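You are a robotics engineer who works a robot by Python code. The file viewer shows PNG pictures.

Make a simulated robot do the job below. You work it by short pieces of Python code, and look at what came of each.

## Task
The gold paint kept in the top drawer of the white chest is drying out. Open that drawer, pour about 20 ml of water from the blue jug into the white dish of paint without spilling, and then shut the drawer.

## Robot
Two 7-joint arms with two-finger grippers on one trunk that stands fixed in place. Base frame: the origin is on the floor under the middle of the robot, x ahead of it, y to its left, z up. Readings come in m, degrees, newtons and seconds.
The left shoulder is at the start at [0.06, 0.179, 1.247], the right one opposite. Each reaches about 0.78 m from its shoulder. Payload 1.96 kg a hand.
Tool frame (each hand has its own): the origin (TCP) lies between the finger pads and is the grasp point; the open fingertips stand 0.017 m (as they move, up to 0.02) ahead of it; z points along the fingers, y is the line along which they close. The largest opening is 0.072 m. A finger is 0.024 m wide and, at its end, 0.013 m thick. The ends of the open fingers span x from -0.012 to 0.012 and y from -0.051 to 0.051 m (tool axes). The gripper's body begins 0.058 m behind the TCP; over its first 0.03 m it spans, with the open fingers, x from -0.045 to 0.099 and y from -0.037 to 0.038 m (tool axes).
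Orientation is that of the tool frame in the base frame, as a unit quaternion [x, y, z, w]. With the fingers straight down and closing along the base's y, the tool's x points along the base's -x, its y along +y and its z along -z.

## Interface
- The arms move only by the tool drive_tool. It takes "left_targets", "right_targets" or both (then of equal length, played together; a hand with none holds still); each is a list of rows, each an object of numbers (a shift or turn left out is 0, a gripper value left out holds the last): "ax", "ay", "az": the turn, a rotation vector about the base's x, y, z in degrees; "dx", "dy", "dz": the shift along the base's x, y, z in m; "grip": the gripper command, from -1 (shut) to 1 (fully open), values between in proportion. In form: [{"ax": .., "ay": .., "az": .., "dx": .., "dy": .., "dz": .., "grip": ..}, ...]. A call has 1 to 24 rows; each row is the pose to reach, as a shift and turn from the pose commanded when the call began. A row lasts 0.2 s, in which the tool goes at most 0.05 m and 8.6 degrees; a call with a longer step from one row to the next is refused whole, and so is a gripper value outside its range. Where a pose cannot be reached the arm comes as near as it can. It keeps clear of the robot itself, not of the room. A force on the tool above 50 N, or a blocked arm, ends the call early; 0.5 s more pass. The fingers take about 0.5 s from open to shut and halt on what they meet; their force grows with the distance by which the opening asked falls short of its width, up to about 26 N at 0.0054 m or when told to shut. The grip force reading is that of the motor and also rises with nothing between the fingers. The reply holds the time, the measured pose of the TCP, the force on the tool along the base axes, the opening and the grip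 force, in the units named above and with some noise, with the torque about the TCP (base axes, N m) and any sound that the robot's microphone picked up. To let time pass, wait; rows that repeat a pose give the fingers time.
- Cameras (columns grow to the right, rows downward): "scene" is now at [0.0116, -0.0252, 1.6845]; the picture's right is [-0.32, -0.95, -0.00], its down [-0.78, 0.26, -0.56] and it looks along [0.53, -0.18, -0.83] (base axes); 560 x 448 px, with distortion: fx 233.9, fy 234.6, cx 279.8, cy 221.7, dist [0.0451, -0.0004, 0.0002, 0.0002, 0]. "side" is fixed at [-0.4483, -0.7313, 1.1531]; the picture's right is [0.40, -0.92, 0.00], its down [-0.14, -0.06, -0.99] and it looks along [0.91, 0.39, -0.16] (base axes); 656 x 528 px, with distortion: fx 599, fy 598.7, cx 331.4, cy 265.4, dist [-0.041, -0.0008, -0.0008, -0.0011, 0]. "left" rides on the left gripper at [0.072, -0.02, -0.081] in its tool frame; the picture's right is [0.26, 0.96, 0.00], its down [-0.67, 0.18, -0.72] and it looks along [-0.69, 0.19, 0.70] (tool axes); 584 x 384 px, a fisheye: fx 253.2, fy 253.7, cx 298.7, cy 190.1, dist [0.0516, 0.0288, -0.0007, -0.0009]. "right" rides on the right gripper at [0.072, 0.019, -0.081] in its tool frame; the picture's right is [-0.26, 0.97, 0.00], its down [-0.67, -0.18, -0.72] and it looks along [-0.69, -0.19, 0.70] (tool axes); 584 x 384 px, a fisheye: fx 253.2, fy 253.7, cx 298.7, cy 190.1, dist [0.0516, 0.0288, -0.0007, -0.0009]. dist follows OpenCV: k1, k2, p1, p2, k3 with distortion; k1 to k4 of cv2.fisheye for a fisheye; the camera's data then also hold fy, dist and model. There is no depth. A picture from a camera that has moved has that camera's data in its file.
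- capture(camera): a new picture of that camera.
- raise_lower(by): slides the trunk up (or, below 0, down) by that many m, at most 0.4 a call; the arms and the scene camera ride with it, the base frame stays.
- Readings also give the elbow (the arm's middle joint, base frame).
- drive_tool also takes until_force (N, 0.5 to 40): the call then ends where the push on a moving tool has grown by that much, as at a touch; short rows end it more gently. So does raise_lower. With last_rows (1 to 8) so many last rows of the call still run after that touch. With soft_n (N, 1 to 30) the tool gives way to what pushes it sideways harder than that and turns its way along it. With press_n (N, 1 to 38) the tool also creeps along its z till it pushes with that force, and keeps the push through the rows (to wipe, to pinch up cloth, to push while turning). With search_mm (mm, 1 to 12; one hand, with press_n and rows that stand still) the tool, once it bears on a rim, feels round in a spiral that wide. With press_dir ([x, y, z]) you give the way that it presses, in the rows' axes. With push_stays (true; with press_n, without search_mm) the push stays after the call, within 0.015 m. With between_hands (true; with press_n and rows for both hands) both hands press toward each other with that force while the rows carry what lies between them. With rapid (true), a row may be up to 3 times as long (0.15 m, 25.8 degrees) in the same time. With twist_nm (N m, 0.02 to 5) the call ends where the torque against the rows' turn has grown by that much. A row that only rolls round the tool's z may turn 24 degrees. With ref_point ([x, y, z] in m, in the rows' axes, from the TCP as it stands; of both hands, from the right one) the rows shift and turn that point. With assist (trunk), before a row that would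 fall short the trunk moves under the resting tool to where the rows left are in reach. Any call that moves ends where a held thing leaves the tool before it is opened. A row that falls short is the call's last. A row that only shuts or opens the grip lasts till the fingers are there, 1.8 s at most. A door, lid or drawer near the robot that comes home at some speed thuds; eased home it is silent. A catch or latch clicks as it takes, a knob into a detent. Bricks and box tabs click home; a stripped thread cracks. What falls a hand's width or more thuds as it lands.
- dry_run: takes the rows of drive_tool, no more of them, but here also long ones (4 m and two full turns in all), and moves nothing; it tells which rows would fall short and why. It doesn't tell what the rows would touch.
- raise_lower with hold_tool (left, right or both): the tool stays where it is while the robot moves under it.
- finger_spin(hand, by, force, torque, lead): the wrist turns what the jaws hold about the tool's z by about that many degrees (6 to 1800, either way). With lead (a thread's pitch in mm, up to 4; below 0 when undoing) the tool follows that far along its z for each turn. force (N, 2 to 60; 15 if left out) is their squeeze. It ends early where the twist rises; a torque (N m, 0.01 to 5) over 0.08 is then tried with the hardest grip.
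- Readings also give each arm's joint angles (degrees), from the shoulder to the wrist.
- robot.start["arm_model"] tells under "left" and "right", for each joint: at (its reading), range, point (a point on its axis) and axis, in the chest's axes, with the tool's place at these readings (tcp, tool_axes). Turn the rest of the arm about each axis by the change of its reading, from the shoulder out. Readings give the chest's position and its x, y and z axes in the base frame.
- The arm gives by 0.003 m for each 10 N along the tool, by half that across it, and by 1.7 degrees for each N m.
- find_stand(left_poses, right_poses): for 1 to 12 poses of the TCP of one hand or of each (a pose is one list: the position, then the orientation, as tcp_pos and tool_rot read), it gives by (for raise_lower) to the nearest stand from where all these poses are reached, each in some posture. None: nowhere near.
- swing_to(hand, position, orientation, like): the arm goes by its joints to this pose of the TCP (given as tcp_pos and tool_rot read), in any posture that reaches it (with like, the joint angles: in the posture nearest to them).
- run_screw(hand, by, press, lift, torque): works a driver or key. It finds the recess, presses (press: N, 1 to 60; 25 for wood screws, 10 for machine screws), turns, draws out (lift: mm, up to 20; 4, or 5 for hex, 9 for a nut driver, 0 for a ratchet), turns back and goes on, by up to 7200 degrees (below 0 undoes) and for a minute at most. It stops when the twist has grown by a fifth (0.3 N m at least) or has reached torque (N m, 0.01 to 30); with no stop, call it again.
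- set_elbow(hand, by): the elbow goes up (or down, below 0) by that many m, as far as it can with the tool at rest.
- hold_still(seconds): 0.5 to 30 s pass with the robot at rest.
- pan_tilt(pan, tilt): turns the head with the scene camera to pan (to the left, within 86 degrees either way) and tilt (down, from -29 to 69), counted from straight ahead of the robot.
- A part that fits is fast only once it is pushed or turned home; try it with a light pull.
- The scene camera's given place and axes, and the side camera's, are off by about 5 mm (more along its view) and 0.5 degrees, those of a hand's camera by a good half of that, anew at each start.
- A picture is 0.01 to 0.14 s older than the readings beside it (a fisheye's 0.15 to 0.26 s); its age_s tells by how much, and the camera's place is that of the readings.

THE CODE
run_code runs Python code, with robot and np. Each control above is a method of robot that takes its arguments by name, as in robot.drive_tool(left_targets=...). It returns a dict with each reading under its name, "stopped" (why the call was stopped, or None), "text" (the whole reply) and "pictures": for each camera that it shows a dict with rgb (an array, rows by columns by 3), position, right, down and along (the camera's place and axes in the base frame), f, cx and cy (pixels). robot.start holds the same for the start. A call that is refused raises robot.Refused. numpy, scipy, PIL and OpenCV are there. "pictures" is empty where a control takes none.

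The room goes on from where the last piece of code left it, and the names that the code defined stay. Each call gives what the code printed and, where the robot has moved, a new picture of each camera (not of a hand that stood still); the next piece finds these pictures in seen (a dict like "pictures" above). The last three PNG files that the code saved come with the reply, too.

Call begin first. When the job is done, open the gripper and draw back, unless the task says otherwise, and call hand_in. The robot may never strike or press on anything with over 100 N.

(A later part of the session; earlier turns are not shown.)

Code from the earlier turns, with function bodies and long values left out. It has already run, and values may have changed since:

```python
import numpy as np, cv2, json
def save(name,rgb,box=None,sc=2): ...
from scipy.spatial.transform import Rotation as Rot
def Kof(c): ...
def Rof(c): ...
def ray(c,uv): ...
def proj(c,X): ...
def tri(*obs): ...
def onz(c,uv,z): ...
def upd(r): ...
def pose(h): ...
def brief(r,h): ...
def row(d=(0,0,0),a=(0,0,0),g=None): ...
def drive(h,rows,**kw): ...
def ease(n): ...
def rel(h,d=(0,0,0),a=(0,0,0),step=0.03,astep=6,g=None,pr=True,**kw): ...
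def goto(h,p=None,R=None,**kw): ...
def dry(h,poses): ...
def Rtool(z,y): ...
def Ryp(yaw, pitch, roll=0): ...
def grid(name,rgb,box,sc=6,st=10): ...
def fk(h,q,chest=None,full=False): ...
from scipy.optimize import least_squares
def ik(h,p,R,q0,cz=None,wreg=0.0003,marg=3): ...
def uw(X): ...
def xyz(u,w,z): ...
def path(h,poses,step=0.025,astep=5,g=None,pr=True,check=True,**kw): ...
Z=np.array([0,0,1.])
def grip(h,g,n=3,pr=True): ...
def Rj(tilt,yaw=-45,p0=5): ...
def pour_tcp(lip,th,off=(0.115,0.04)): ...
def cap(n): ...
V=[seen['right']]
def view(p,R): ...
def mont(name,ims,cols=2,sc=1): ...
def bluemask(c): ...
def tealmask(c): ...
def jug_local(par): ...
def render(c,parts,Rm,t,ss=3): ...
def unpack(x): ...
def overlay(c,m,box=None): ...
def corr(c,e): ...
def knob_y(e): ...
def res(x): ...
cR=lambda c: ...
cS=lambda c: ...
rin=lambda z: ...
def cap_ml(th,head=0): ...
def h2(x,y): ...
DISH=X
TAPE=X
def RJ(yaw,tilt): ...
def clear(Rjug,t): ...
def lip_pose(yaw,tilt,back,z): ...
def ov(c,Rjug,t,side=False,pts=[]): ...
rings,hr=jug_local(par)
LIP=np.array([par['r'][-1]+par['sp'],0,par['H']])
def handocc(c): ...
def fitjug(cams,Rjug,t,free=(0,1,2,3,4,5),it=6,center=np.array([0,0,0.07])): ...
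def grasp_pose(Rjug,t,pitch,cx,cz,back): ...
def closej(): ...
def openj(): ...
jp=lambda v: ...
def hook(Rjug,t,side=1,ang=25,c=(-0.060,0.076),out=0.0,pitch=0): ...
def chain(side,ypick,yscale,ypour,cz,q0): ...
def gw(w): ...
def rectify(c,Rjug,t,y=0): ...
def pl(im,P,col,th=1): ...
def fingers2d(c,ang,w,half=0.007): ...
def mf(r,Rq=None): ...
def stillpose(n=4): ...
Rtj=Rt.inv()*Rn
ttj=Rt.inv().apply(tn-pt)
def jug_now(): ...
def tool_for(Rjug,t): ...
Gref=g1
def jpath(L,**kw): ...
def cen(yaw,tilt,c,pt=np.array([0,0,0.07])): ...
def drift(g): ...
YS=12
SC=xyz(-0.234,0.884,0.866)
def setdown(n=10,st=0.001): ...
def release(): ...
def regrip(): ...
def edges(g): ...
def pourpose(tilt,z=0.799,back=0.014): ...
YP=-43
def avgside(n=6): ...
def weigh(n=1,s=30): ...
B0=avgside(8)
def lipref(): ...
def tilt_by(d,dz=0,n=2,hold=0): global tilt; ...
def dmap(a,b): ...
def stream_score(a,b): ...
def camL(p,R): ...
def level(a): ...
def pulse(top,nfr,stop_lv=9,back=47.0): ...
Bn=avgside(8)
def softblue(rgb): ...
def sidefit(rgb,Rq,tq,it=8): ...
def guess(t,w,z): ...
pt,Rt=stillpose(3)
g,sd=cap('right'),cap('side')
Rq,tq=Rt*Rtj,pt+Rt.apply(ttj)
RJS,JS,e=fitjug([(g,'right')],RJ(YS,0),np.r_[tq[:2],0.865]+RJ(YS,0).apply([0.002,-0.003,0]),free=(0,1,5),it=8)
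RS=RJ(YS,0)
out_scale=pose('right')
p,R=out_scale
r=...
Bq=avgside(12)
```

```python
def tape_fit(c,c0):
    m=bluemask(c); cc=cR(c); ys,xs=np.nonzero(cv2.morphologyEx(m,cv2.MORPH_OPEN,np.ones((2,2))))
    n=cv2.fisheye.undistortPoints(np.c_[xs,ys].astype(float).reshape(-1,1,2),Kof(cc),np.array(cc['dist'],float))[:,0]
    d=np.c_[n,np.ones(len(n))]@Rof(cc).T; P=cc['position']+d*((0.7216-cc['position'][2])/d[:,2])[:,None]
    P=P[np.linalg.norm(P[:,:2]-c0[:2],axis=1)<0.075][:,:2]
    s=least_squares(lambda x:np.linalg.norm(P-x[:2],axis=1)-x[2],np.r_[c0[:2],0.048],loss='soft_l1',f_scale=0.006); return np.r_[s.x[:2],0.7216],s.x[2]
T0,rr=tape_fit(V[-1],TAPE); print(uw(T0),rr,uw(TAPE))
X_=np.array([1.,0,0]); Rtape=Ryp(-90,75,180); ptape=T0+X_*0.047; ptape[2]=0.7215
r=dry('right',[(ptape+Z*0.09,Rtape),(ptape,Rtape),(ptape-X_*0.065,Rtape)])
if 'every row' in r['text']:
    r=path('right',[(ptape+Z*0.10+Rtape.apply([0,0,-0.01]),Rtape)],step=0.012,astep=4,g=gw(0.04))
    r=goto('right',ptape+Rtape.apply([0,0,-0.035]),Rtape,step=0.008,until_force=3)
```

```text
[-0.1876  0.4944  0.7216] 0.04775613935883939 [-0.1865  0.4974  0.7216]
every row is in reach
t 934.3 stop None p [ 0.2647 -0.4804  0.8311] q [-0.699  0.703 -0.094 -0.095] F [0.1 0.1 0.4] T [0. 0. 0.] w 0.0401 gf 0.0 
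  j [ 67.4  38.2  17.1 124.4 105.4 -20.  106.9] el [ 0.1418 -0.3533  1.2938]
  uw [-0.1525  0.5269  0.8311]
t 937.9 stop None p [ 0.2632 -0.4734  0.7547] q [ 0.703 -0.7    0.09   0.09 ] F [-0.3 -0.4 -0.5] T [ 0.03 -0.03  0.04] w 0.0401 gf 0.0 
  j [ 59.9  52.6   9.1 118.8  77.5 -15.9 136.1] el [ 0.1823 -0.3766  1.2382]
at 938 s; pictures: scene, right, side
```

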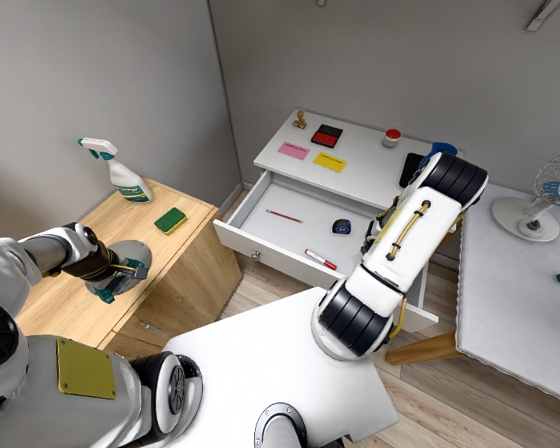

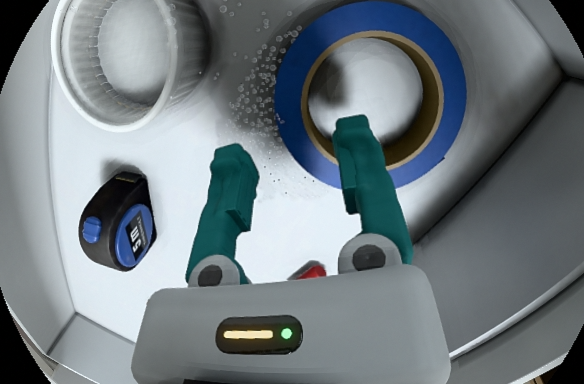

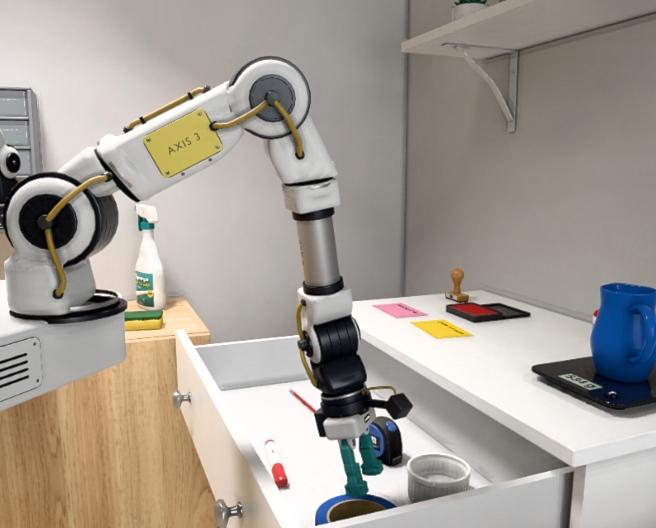

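```python
gT=cap('right'); save('a.png',gT['rgb'],(30,0,350,220),4)
T1,rr=tape_fit(gT,T0); print(uw(T1),rr)
ptape=T1+X_*0.047; ptape[2]=0.723
r=goto('right',ptape,Rtape,step=0.006,until_force=2.5)
r=drive('right',[row(g=gw(w)) for w in (0.034,0.028,0.022,0.016,0.013,0.013,0.013)]); brief(r,'right')
tape_grip=pose('right')
r=rel('right',-X_*0.06+Z*0.001,step=0.005,until_force=4); print(uw(r['right_tcp_pos']))
tape_aside=pose('right')
r=drive('right',[row(g=gw(w)) for w in (0.02,0.028,0.036,0.036)])
r=rel('right',Z*0.07,step=0.01)
robot.hold_still(seconds=.5); g=cap('right'); T2,rr=tape_fit(g,T1-X_*0.06); print(uw(T2),rr)
```

```text
[-0.1886  0.4988  0.7216] 0.04638634365465729
t 939.9 stop None p [ 0.2658 -0.4846  0.7235] q [-0.698  0.703 -0.094 -0.092] F [-0.1 -0.1  0. ] T [ 0.03  0.02 -0.02] w 0.0401 gf 0.0 
  j [ 61.1  59.9   9.5 112.6  71.7 -17.2 140.4] el [ 0.1859 -0.3978  1.2082]
t 942.7 stop None p [ 0.2669 -0.4847  0.7231] q [-0.698  0.703 -0.093 -0.093] F [0.8 0.  1. ] T [-0.03  0.01  0.  ] w 0.016 gf 11.8 
  j [ 60.5  59.9   9.1 112.4  73.3 -16.8 139.2] el [ 0.1849 -0.3939  1.2081]
t 946.4 stop None p [ 0.2073 -0.4861  0.7234] q [-0.699  0.703 -0.093 -0.092] F [-0.5 -0.2 -0.2] T [ 0.01 -0.06  0.02] w 0.016 gf 11.1 
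  j [ 74.1  58.9  12.5 119.7  53.1 -20.2 148.2] el [ 0.1322 -0.4144  1.2138]
[-0.1971  0.4903  0.7234]
t 950.4 stop None p [ 0.2069 -0.4869  0.7948] q [-0.698  0.704 -0.096 -0.09 ] F [-0.2  0.6  0.3] T [-0.02  0.   -0.02] w 0.036 gf 0.0 
  j [ 63.5  42.2   2.8 127.8  67.6  -9.3 140.5] el [ 0.1548 -0.3651  1.2794]
[-0.2277  0.4578  0.7216] 0.047448572180455006
at 951 s; pictures: scene, right, side, a.png
```

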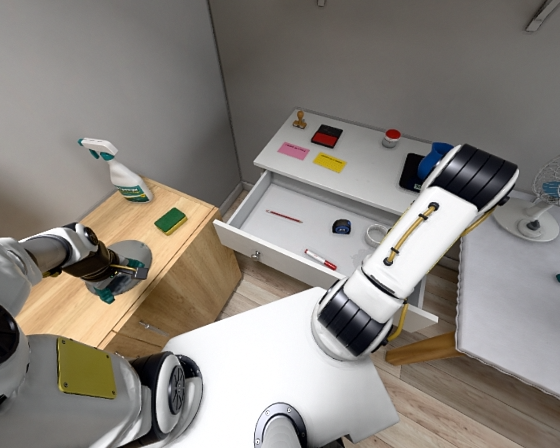

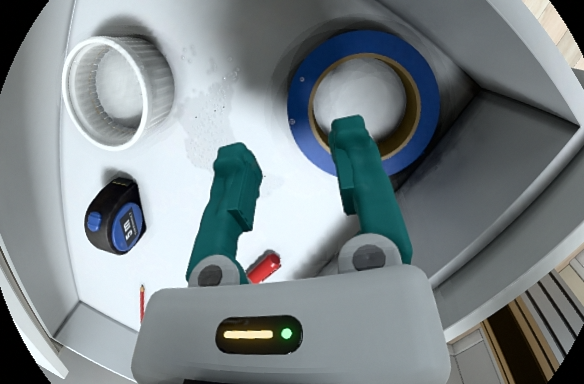

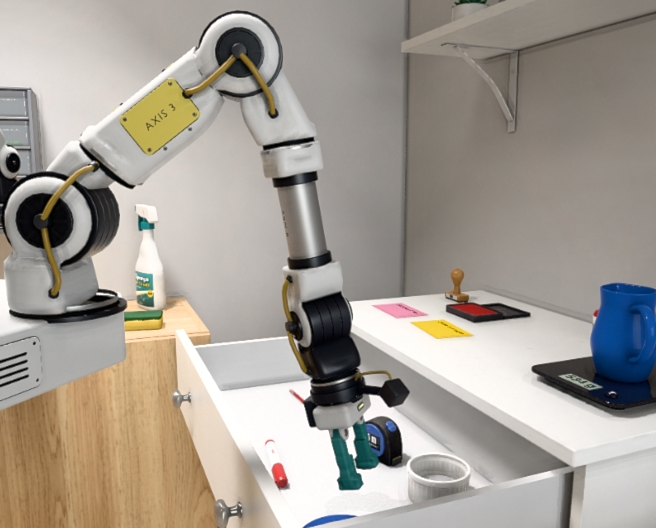

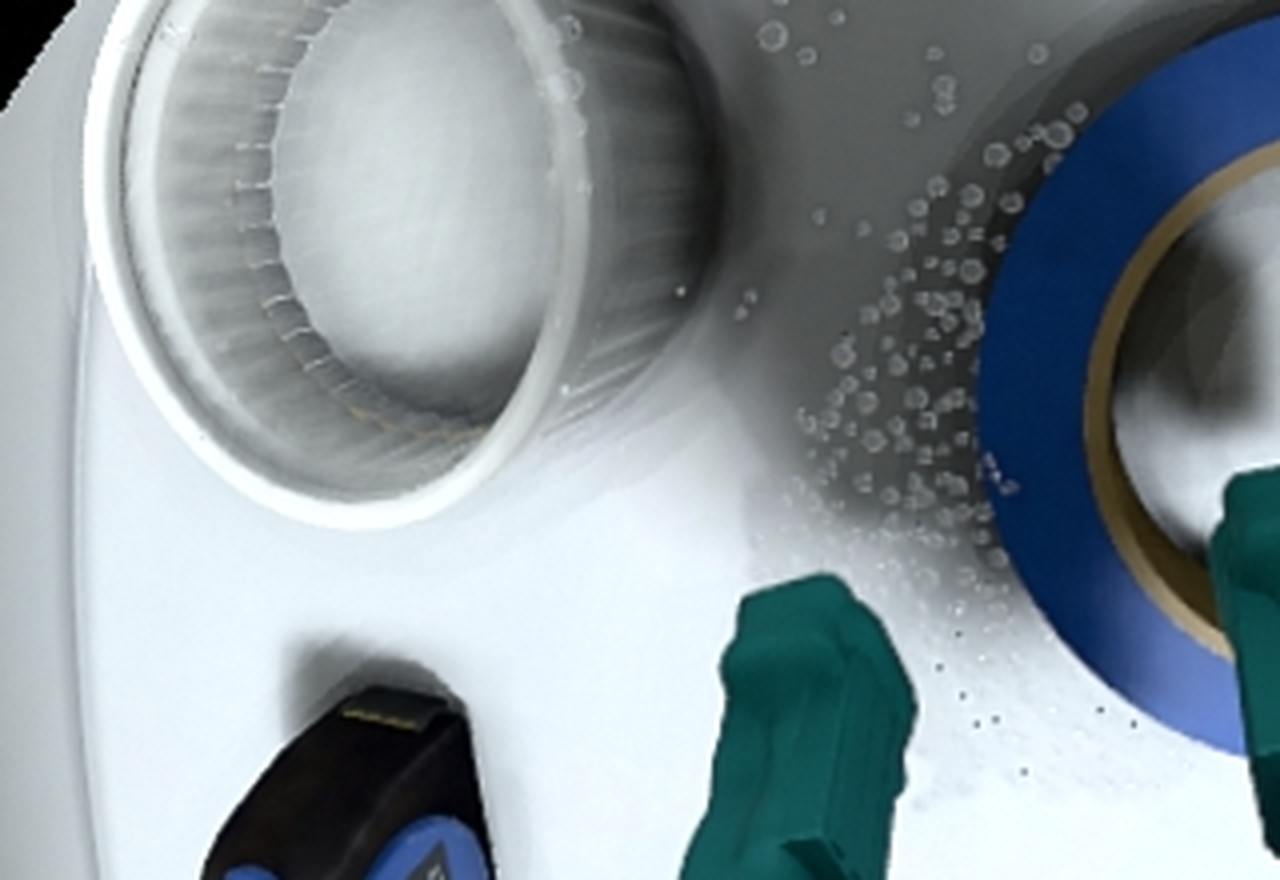

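```python
p,R=out_scale
r=path('right',[(xyz(-0.15,0.55,0.90),Ryp(-85,60,175)),(xyz(-0.12,0.60,0.96),Rj(30,yaw=-75)),(xyz(-0.15,0.68,0.98),Ryp(-75,15,140)),(p+RS.apply([0,0.045,0.02]),R)],step=0.015,astep=4)
r=grip('right',-1,4,pr=False)
r=goto('right',p+RS.apply([0,0.006,0]),R,step=0.006,until_force=2.5)
pt,Rt=stillpose(3); g,sd=cap('right'),cap('side')
_bm=bluemask
def bluemask(c):
    a=c['rgb'].astype(float); return (_bm(c)>0).astype(np.uint8)*((a[...,2]>52)&(a[...,1]>0.3*a[...,2])).astype(np.uint8)
Rn,tn,e=fitjug([(g,'right')],RJ(15,0),JS,free=(0,1,2,5),it=10); print(Rn.as_euler('ZYX',degrees=True),uw(tn),e,Rn.inv().apply(pt-tn))
bluemask=_bm
mont('a.png',[ov(g,Rn,tn)[:250,50:400],cv2.resize(ov(sd,Rn,tn,side=True)[275:400,481:656],(350,250),interpolation=cv2.INTER_CUBIC)],2,2.2)
```

```text
t 959.7 stop None p [ 0.3872 -0.7188  0.9683] q [ 0.711 -0.031  0.166  0.683] F [0.4 0.4 0.2] T [-0.01  0.    0.03] w 0.036 gf 0.0 
  j [ 37.2  61.8 -18.3  85.4  40.4 -53.   98.2] el [ 0.2545 -0.339   1.1989]
  uw [-0.2345  0.7821  0.9683]
t 964.2 stop None p [ 0.3959 -0.7572  0.9489] q [ 0.71  -0.032  0.168  0.683] F [0.  0.2 0. ] T [-0.01  0.03  0.01] w 0.0002 gf 24.3 
  j [ 41.5  70.8 -17.9  70.3  41.7 -48.1  95.5] el [ 0.253  -0.3643  1.163 ]
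[17.5744  0.      0.    ] [-0.2309  0.8866  0.8655] 565.983420584646 [-0.0546  0.052   0.0834]
at 966 s; pictures: scene, right, side, a.png
```

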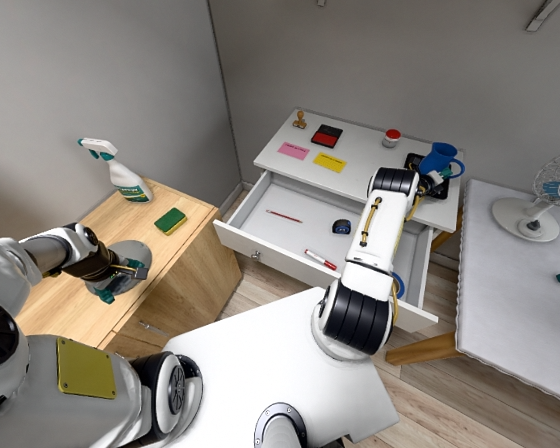

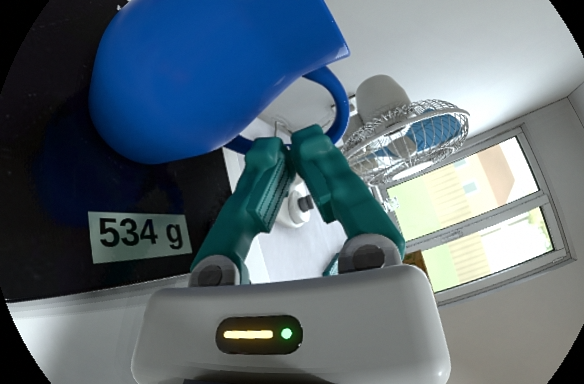

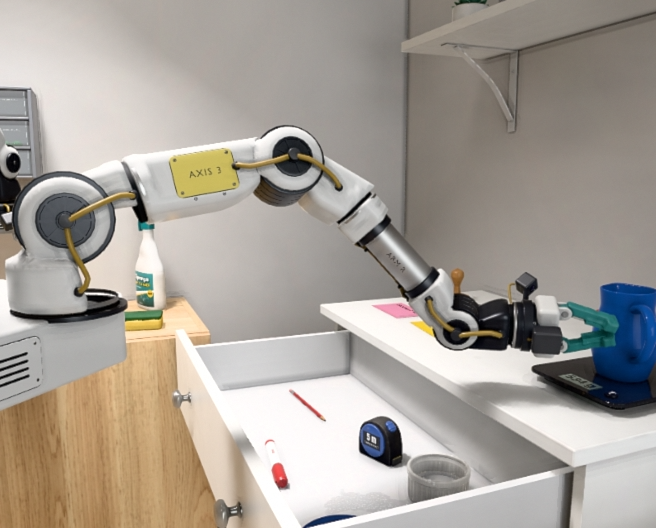

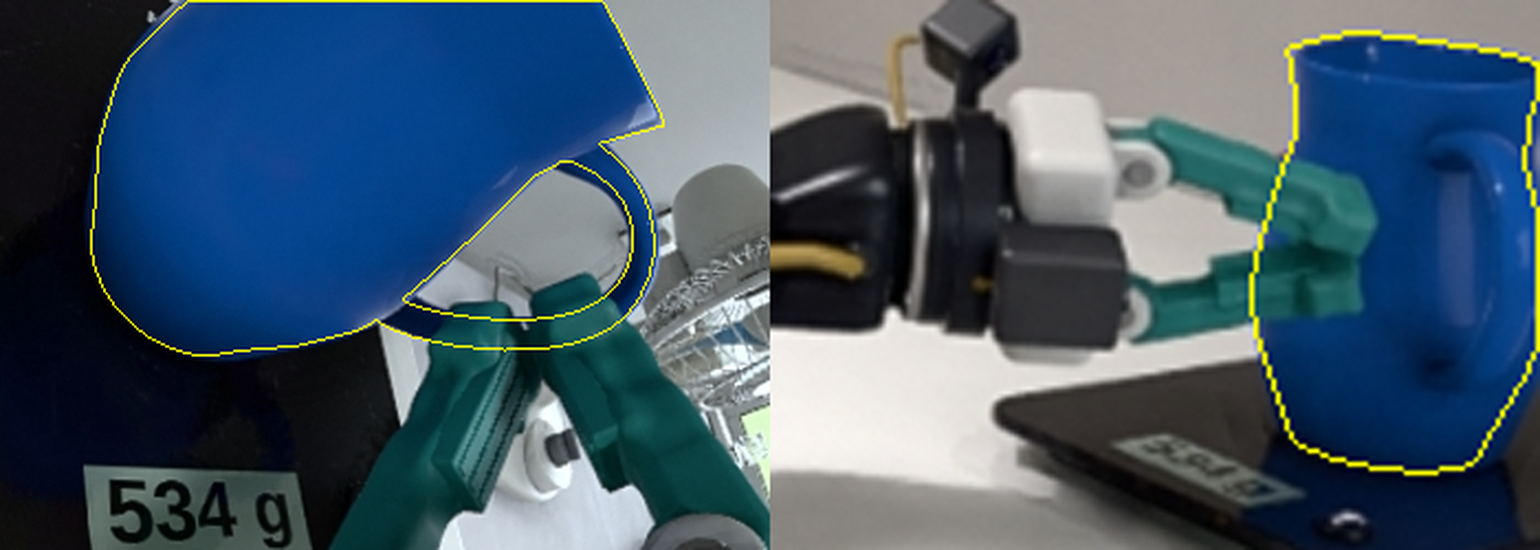

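```python
RJ1,J1=RJ(16.3,0),xyz(-0.2305,0.8866,0.8655)
def insert():
    r=goto('right',*hook(RJ1,J1,1,ang=19,c=(-0.061,0.082),out=0.032),step=0.005,astep=2,until_force=2.5,pr=False)
    pt,Rt=stillpose(2); v=RJ1.inv().apply(pt-J1); print(v)
    r=drive('right',[row(RJ1.apply([-0.061-v[0],0,0.082-v[2]]))]*3)
    n=int(np.ceil((v[1]+0.009)/0.0045)); d=RJ1.apply([0,-(v[1]+0.009)/n,0])
    for i in range(n):
        r=drive('right',[row(d*k) for k in (.33,.66,1,1,1,1,1)]); F=mf(r)
        if np.linalg.norm(F)>1.0: print('touch',i,F); return False
    r=drive('right',[row(RJ1.apply([0.001,0,-0.0035])*k) for k in (.5,1,1,1,1,1)]); print(mf(r),RJ1.inv().apply(pose('right')[0]-J1)); return True
if insert():
    r=drive('right',[row(g=gw(0.008))]*3); regrip()
    r=drive('right',[row(Z*0.001*k) for k in (1,2,3,4,6,8,10,12,12,12,12)]); print(r['right_mean force'],r['right_width'],r['stopped'])
g1=cap('right'); mont('a.png',[Gref['rgb'][:300,:450],g1['rgb'][:300,:450]],2,1.6)
```

```text
[-0.0609  0.0325  0.0813]
[-0.1367  0.1025  0.1   ] [-0.0595 -0.0099  0.0786]
   0.014 0.0141 [-0.24, -0.12, 0.31] None
   0.0175 0.0166 [-1.28, -0.26, -1.31] None
   0.021 0.019 [0.64, -0.54, -2.17] None
   0.0245 0.022 [-0.36, -0.28, -3.09] None
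   0.0285 0.0208 [-0.2, -0.23, -5.25] None
[0.01, 0.1, -5.0] 0.0208 None
at 1005 s; pictures: scene, right, side, a.png
```

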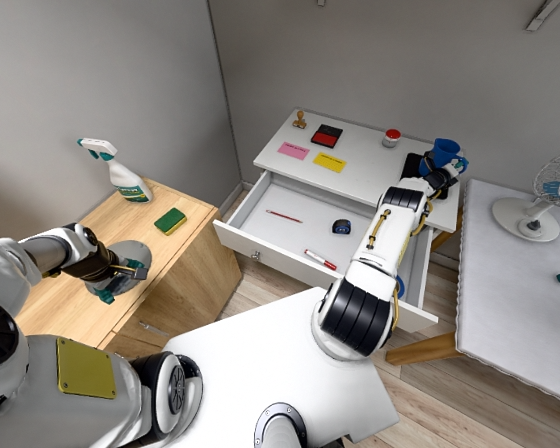

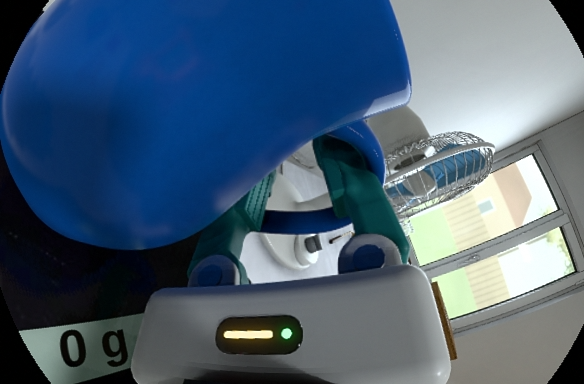

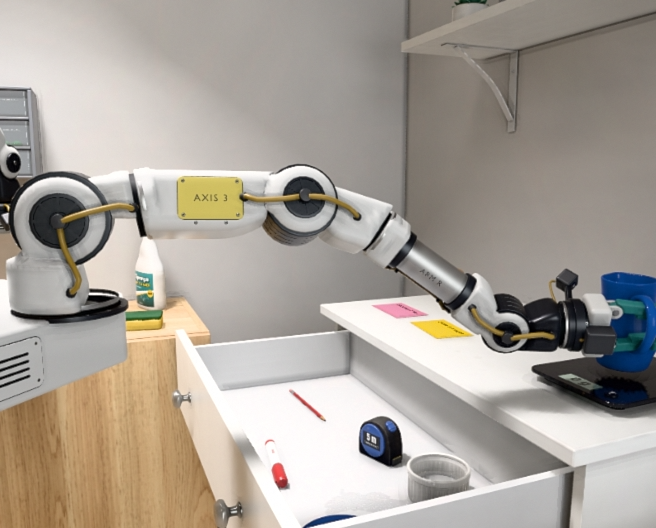

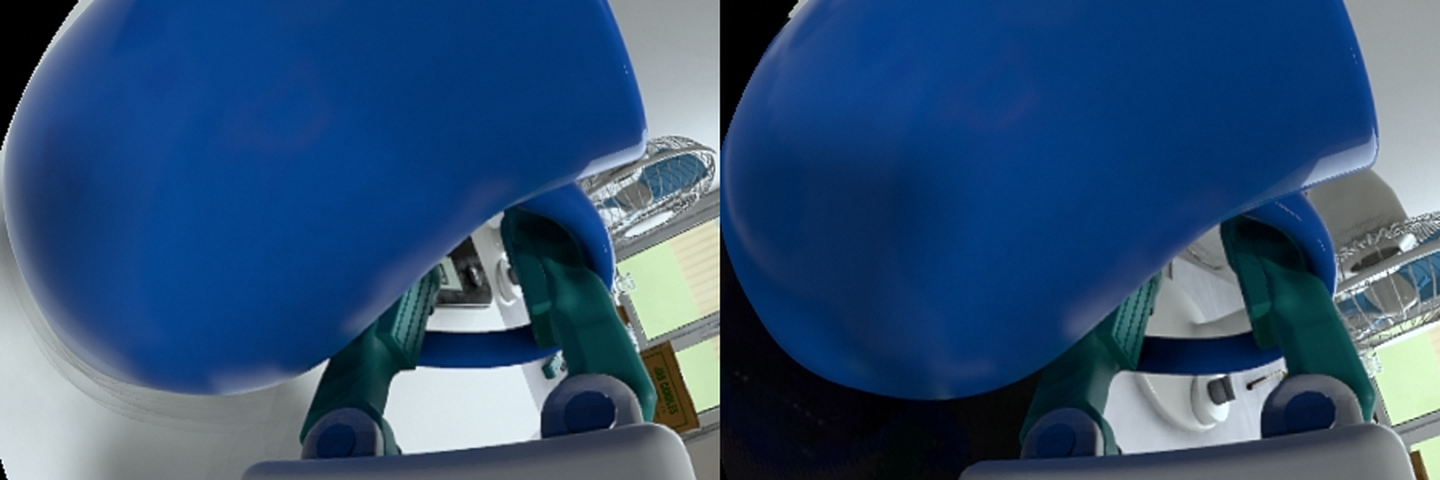

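```python
MV=[]
def snap():
    pt,Rt=stillpose(3); MV.append((cap('side'),pt,Rt))
r=jpath([(RJ(14,0),SC+Z*0.03),(RJ(5,0),xyz(-0.16,0.76,0.90))],step=0.009,astep=2); snap()
r=jpath([(RJ(-20,0),xyz(-0.15,0.63,0.895))],step=0.009,astep=2); snap()
r=jpath([pourpose(5,0.98,0.025),pourpose(20,0.89,0.015)],step=0.008,astep=2); snap()
def handfit(MV,Rtj,ttj,it=7):
    O=[];cen_=np.array([0,0,0.07])
    for c,pt,Rt in MV:
        cc=cS(c);Rn,tn=Rt*Rtj,pt+Rt.apply(ttj); m0=(render(cc,(rings,hr),Rn.as_matrix(),tn)>.5).astype(np.uint8)
        ok=(cv2.dilate(m0,np.ones((11,11)))>0)&(cv2.erode(m0,np.ones((11,11)))==0)&(cv2.dilate(tealmask(c),np.ones((7,7)))==0)&~(cv2.dilate((c['rgb'].max(axis=2)<45).astype(np.uint8),np.ones((5,5)))>0)
        O.append((cc,cv2.GaussianBlur(softblue(c['rgb']),(0,0),1.2),ok,pt,Rt))
    sc=np.array([.0007]*3+[.008]*3)
    def mk(y):
        z=y*sc; Rn=Rtj*Rot.from_rotvec(z[3:]); return Rn,ttj+Rtj.apply(cen_)-Rn.apply(cen_)+z[:3]
    def f(y):
        A,b=mk(y); return np.concatenate([(cv2.GaussianBlur(render(cc,(rings,hr),(Rt*A).as_matrix(),pt+Rt.apply(b)),(0,0),1.2)-m)[ok] for cc,m,ok,pt,Rt in O]+[y*0.5])
    y=np.zeros(6)
    for i in range(it):
        r0=f(y);Jm=np.array([(f(y+e)-f(y-e))/2 for e in np.eye(6)]).T; y=y-np.linalg.solve(Jm.T@Jm+0.02*np.eye(6),Jm.T@r0)
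    print('shift',y[:3]*sc[:3],'rot',np.degrees(y[3:]*sc[3:]),f(y)@f(y)); return mk(y)
A_,b_=handfit(MV,Rtj,ttj)
ims=[]
for c,pt,Rt in MV:
    Rn,tn=Rt*A_,pt+Rt.apply(b_); q=proj(c,tn+Rn.apply([-0.02,0,0.07]))[0].astype(int); ims.append(ov(c,Rn,tn,side=True)[q[1]-75:q[1]+75,q[0]-70:q[0]+70])
mont('a.png',ims,3,3.5)
```

```text
t 1011.7 stop None p [ 0.3669 -0.6616  0.9786] q [ 0.707 -0.089  0.132  0.689] F [-0.9 -0.3 -5. ] T [-0.07  0.28  0.02] w 0.0208 gf 0.1 
  j [ 32.4  53.8 -15.3  99.   51.2 -61.4  95.1] el [ 0.2564 -0.3139  1.2344]
  uw [-0.2084  0.7273  0.9786]
t 1019.8 stop None p [ 0.281  -0.5364  0.972 ] q [ 0.668 -0.238 -0.019  0.705] F [-0.2  0.  -5.8] T [0.09 0.29 0.03] w 0.0208 gf 0.1 
  j [ 24.8  46.7  -7.9 117.4  82.9 -81.7  92.9] el [ 0.2559 -0.2754  1.2625]
  uw [-0.1806  0.578   0.972 ]
t 1028.1 stop None p [ 0.2455 -0.4715  0.8789] q [ 0.661 -0.257 -0.279  0.647] F [-0.1  0.3 -5.9] T [ 0.12  0.25 -0.02] w 0.0208 gf 0.2 
  j [ 25.8  65.6  -0.8 103.7 108.3 -92.4  77.6] el [ 0.2954 -0.2927  1.1804]
  uw [-0.1598  0.507   0.8789]
shift [-0.0004  0.0022 -0.0002] rot [-0.5259 -1.2267 -0.7913] 114.77551308316319
at 1032 s; pictures: scene, right, side, a.png
```

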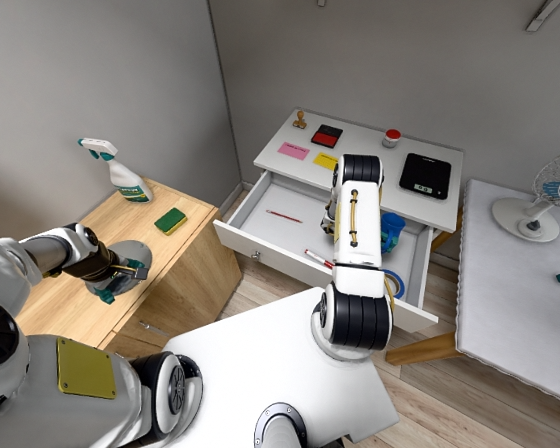

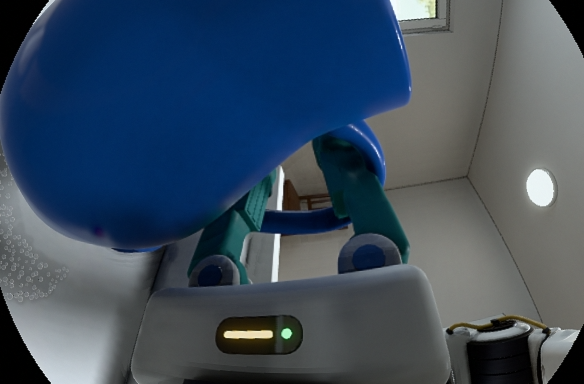

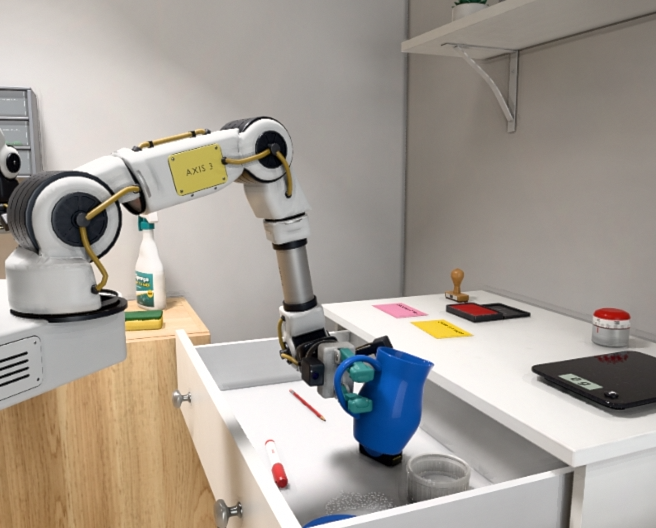

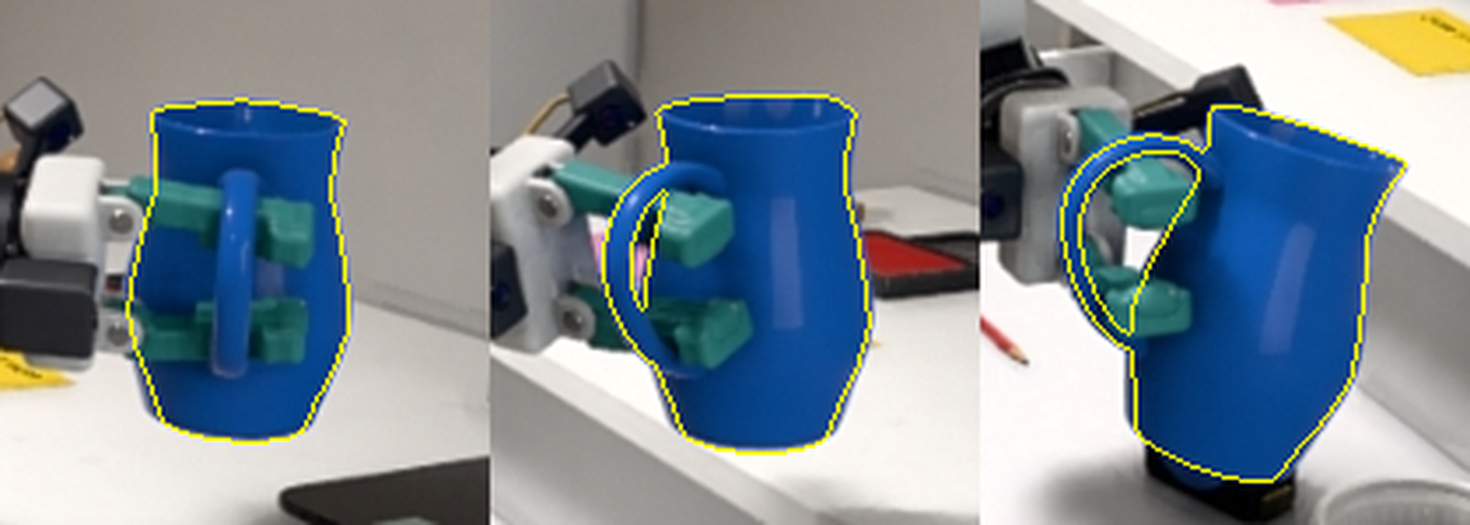

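```python
Rtj,ttj=A_,b_
JPf=np.vstack([rings[i]*(1-t)+rings[i+1]*t for i in range(len(rings)-1) for t in np.arange(0,1,0.1)]+[rings[-1]])
def gaps(Rq,tq):
    P=Rq.apply(JPf)+tq; rr=np.hypot(*(P-DISH)[:,:2].T)
    rim=(np.hypot(rr-0.0425,np.maximum(P[:,2]-0.7305,0))-0.0033).min()
    pt,Rt=tool_for(Rq,tq); B=np.array([[x,y,z] for x in np.linspace(0.03,0.099,6) for y in (-0.002,0.019,0.038) for z in (-0.065,-0.09,-0.115)]+[[x,y,z] for x in (-0.045,0.045) for y in (-0.045,0,0.045) for z in (-0.058,-0.1,-0.15,-0.2,-0.24)])
    Q=np.array([uw(v) for v in Rt.apply(B)+pt]); d=np.c_[np.maximum(np.abs(Q[:,0]+0.009)-0.039,0),np.maximum(np.abs(Q[:,1]-0.616)-0.03,0),np.maximum(Q[:,2]-0.762,0)]
    return dict(rim=round(rim,4),floor=round(P[:,2].min()-0.690,4),meas=round(np.linalg.norm(d,axis=1).min(),4),tape=round(np.hypot(np.maximum(np.hypot(*(P-T2)[:,:2].T)-0.057,0),np.maximum(P[:,2]-0.722,0)).min(),4),handz=round(Q[:,2].min(),3))
for th in (40,44,46,48,50,52,54,56):
    z=0.7745-(th-45)*0.0018
    print(th,round(z,4),[(b,{k:float(v) for k,v in gaps(*lip_pose(YP,th,b,z)).items()}) for b in (0.0,)],[gaps(*lip_pose(YP,th,b,z))['rim'] for b in (-0.004,0.004)])
def sim(rows,th0,on,law,lag,slosh=0):
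    dt=0.002; T=np.arange(0,len(rows)*0.2+1.2,dt); aim=np.interp(np.ceil(T*10)/10,np.arange(len(rows)+1)*0.2,[th0]+list(rows))
    if lag[0]=='2': x1=x2=th0
    x1=x2=th0;V_=0;low=0;hm_=0
    for a in aim:
        x1+=(a-x1)*dt/lag[0]; x2+=(x1-x2)*dt/lag[1]; h=((x2-on)*8.7-V_)/6.0
        q=law(h) if h>0 else 0; V_+=q*dt; hm_=max(hm_,h); low+=q*dt*(h<2.0)
    return V_,hm_,low
laws={'A':lambda h:0.42*h*h,'M1':lambda h:2.4*h*h,'M2':lambda h:2.35*h**1.5,'M3':lambda h:0.42*(h+2.5)**2,'M3b':lambda h:0.72*(h+2.5)**2}
print('first trial',{k:round(sim([48,49.65]+[49.65]*11+[46],45,48.7,l,(0.1,0.1))[0],1) for k,l in laws.items()})
for rows in ([54,54,44],[55,55,44],[54,54,54,44],[55,55,55,44],[56,56,44],[55.5,57,50,44]):
    print(rows,[{k:round(sim(rows,47,49.4,l,lag)[0],1) for k,l in laws.items()} for lag in ((0.05,0.05),(0.1,0.1))],np.round(sim(rows,47,49.4,laws['M3'],(0.1,0.1)),1))
```

```text
40 0.7835 [(0.0, {'rim': 0.003, 'floor': 0.0079, 'meas': 0.0106, 'tape': 0.0149, 'handz': 0.754})] [np.float64(-0.0002), np.float64(0.0065)]
44 0.7763 [(0.0, {'rim': 0.0038, 'floor': 0.0076, 'meas': 0.0049, 'tape': 0.0128, 'handz': 0.753})] [np.float64(0.0004), np.float64(0.007)]
46 0.7727 [(0.0, {'rim': 0.0037, 'floor': 0.0076, 'meas': 0.002, 'tape': 0.0119, 'handz': 0.752})] [np.float64(0.0006), np.float64(0.007)]
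48 0.7691 [(0.0, {'rim': 0.0036, 'floor': 0.0077, 'meas': 0.0, 'tape': 0.0112, 'handz': 0.752})] [np.float64(0.0004), np.float64(0.0067)]
50 0.7655 [(0.0, {'rim': 0.0033, 'floor': 0.0079, 'meas': 0.0, 'tape': 0.0105, 'handz': 0.752})] [np.float64(0.0002), np.float64(0.0063)]
52 0.7619 [(0.0, {'rim': 0.0028, 'floor': 0.0082, 'meas': 0.0, 'tape': 0.01, 'handz': 0.751})] [np.float64(-0.0002), np.float64(0.0057)]
54 0.7583 [(0.0, {'rim': 0.0021, 'floor': 0.0085, 'meas': 0.0, 'tape': 0.0095, 'handz': 0.751})] [np.float64(-0.0008), np.float64(0.0049)]
56 0.7547 [(0.0, {'rim': 0.0012, 'floor': 0.0089, 'meas': 0.0, 'tape': 0.0092, 'handz': 0.75})] [np.float64(-0.0015), np.float64(0.0041)]
first trial {'A': np.float64(1.3), 'M1': np.float64(4.3), 'M2': np.float64(4.4), 'M3': np.float64(8.3), 'M3b': np.float64(8.3)}
[54, 54, 44] [{'A': np.float64(3.7), 'M1': np.float64(14.2), 'M2': np.float64(8.1), 'M3': np.float64(7.7), 'M3b': np.float64(11.8)}, {'A': np.float64(2.2), 'M1': np.float64(9.1), 'M2': np.float64(5.5), 'M3': np.float64(5.6), 'M3b': np.float64(8.6)}] [5.6 4.8 0.6]
[55, 55, 44] [{'A': np.float64(5.6), 'M1': np.float64(19.7), 'M2': np.float64(11.0), 'M3': np.float64(10.2), 'M3b': np.float64(15.5)}, {'A': np.float64(3.5), 'M1': np.float64(13.4), 'M2': np.float64(7.8), 'M3': np.float64(7.5), 'M3b': np.float64(11.5)}] [7.5 5.8 0.5]
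[54, 54, 54, 44] [{'A': np.float64(6.5), 'M1': np.float64(20.6), 'M2': np.float64(13.0), 'M3': np.float64(12.3), 'M3b': np.float64(18.0)}, {'A': np.float64(5.0), 'M1': np.float64(16.8), 'M2': np.float64(10.6), 'M3': np.float64(10.2), 'M3b': np.float64(15.1)}] [10.2  5.2  0.6]
[55, 55, 55, 44] [{'A': np.float64(9.5), 'M1': np.float64(27.6), 'M2': np.float64(17.2), 'M3': np.float64(16.0), 'M3b': np.float64(23.0)}, {'A': np.float64(7.4), 'M1': np.float64(23.0), 'M2': np.float64(14.3), 'M3': np.float64(13.4), 'M3b': np.float64(19.6)}] [13.4  6.2  0.5]
[56, 56, 44] [{'A': np.float64(7.8), 'M1': np.float64(25.7), 'M2': np.float64(14.2), 'M3': np.float64(13.0), 'M3b': np.float64(19.4)}, {'A': np.float64(5.1), 'M1': np.float64(18.1), 'M2': np.float64(10.3), 'M3': np.float64(9.7), 'M3b': np.float64(14.6)}] [9.7 6.9 0.4]
[55.5, 57, 50, 44] [{'A': np.float64(9.7), 'M1': np.float64(29.7), 'M2': np.float64(17.0), 'M3': np.float64(15.7), 'M3b': np.float64(22.9)}, {'A': np.float64(7.1), 'M1': np.float64(22.9), 'M2': np.float64(13.6), 'M3': np.float64(12.7), 'M3b': np.float64(18.7)}] [12.7  7.4  0.5]
at 1032 s; pictures: none, as the robot has not moved
```

```python
mc=np.array([-0.010,0.616]); md=np.array([0.0605,-0.0225]); md/=np.linalg.norm(md); mn=np.array([-md[1],md[0]])
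def measgap(Rq,tq):
    pt,Rt=tool_for(Rq,tq); B=np.array([[x,y,z] for x in np.linspace(0.03,0.099,8) for y in (-0.002,0.019,0.038) for z in np.linspace(-0.062,-0.115,6)]+[[x,y,z] for x in (-0.045,0,0.045) for y in (-0.045,0,0.045) for z in np.linspace(-0.058,-0.24,12)])
    Q=np.array([uw(v) for v in Rt.apply(B)+pt]); a=(Q[:,:2]-mc)@md; b=(Q[:,:2]-mc)@mn
    return round(np.hypot(np.maximum(np.hypot(a,np.maximum(Q[:,2]-0.726,0))-0.036,0),np.maximum(np.abs(b)-0.02,0)).min(),4)
def low(th,dz=0,db=0): return lip_pose(YP,th,0.003+db,0.7725-(th-45)*0.0017+dz)
for YP in (-43,-38,-33):
    print(YP,[(th,float(measgap(*low(th))),float(gaps(*low(th))['tape']),float(gaps(*low(th))['rim'])) for th in (43,47,55.5)])
YP=-38; axis=RJ(YP,0).apply([0,1,0]); fwd=RJ(YP,0).apply([1,0,0])
r=jpath([lip_pose(YP,35,0.01,0.835),low(43,0.02,0.004)],step=0.004,astep=1.0)
r=jpath([low(43,0.004,0.002)],step=0.0015,astep=0.5,until_force=2)
pt,Rt=stillpose(3); s1=cap('side'); Rq,tq=Rt*Rtj,pt+Rt.apply(ttj); print(Rq.as_euler('ZYX',degrees=True),uw(tq+Rq.apply(LIP)),gaps(Rq,tq))
save('a.png',ov(s1,Rq,tq,side=True),(310,380,490,528),6)
```

```text
-43 [(43, 0.0138, 0.0106, 0.005), (47, 0.0095, 0.0088, 0.005), (55.5, 0.0014, 0.0068, 0.003)]
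-38 [(43, 0.0152, 0.0055, 0.005), (47, 0.012, 0.0043, 0.005), (55.5, 0.0088, 0.003, 0.003)]
-33 [(43, 0.0215, 0.0037, 0.005), (47, 0.0196, 0.003, 0.005), (55.5, 0.0158, 0.0016, 0.003)]
t 1040.5 stop None p [ 0.2476 -0.4882  0.8311] q [ 0.706 -0.083 -0.38   0.592] F [ 0.3  0.3 -5.5] T [ 0.07  0.12 -0.01] w 0.0214 gf 0.1 
  j [ 27.1  75.   -1.2  97.2 102.  -89.9  56.3] el [ 0.3005 -0.2996  1.1388]
  uw [-0.1701  0.5203  0.8311]
t 1044.2 stop None p [ 0.2483 -0.4909  0.8137] q [ 0.706 -0.077 -0.379  0.593] F [-0.8  0.9 -5.3] T [ 0.06  0.15 -0.01] w 0.0214 gf 0.1 
  j [ 27.   78.6  -1.3  93.9 101.6 -89.7  56.2] el [ 0.3022 -0.3048  1.1219]
  uw [-0.1715  0.5227  0.8137]
[-37.6232  43.168    0.046 ] [-0.1499  0.6321  0.7789] {'rim': np.float64(0.0089), 'floor': np.float64(0.0087), 'meas': np.float64(0.0072), 'tape': np.float64(0.0051), 'handz': np.float64(0.754)}
at 1048 s; pictures: scene, right, side, a.png
```

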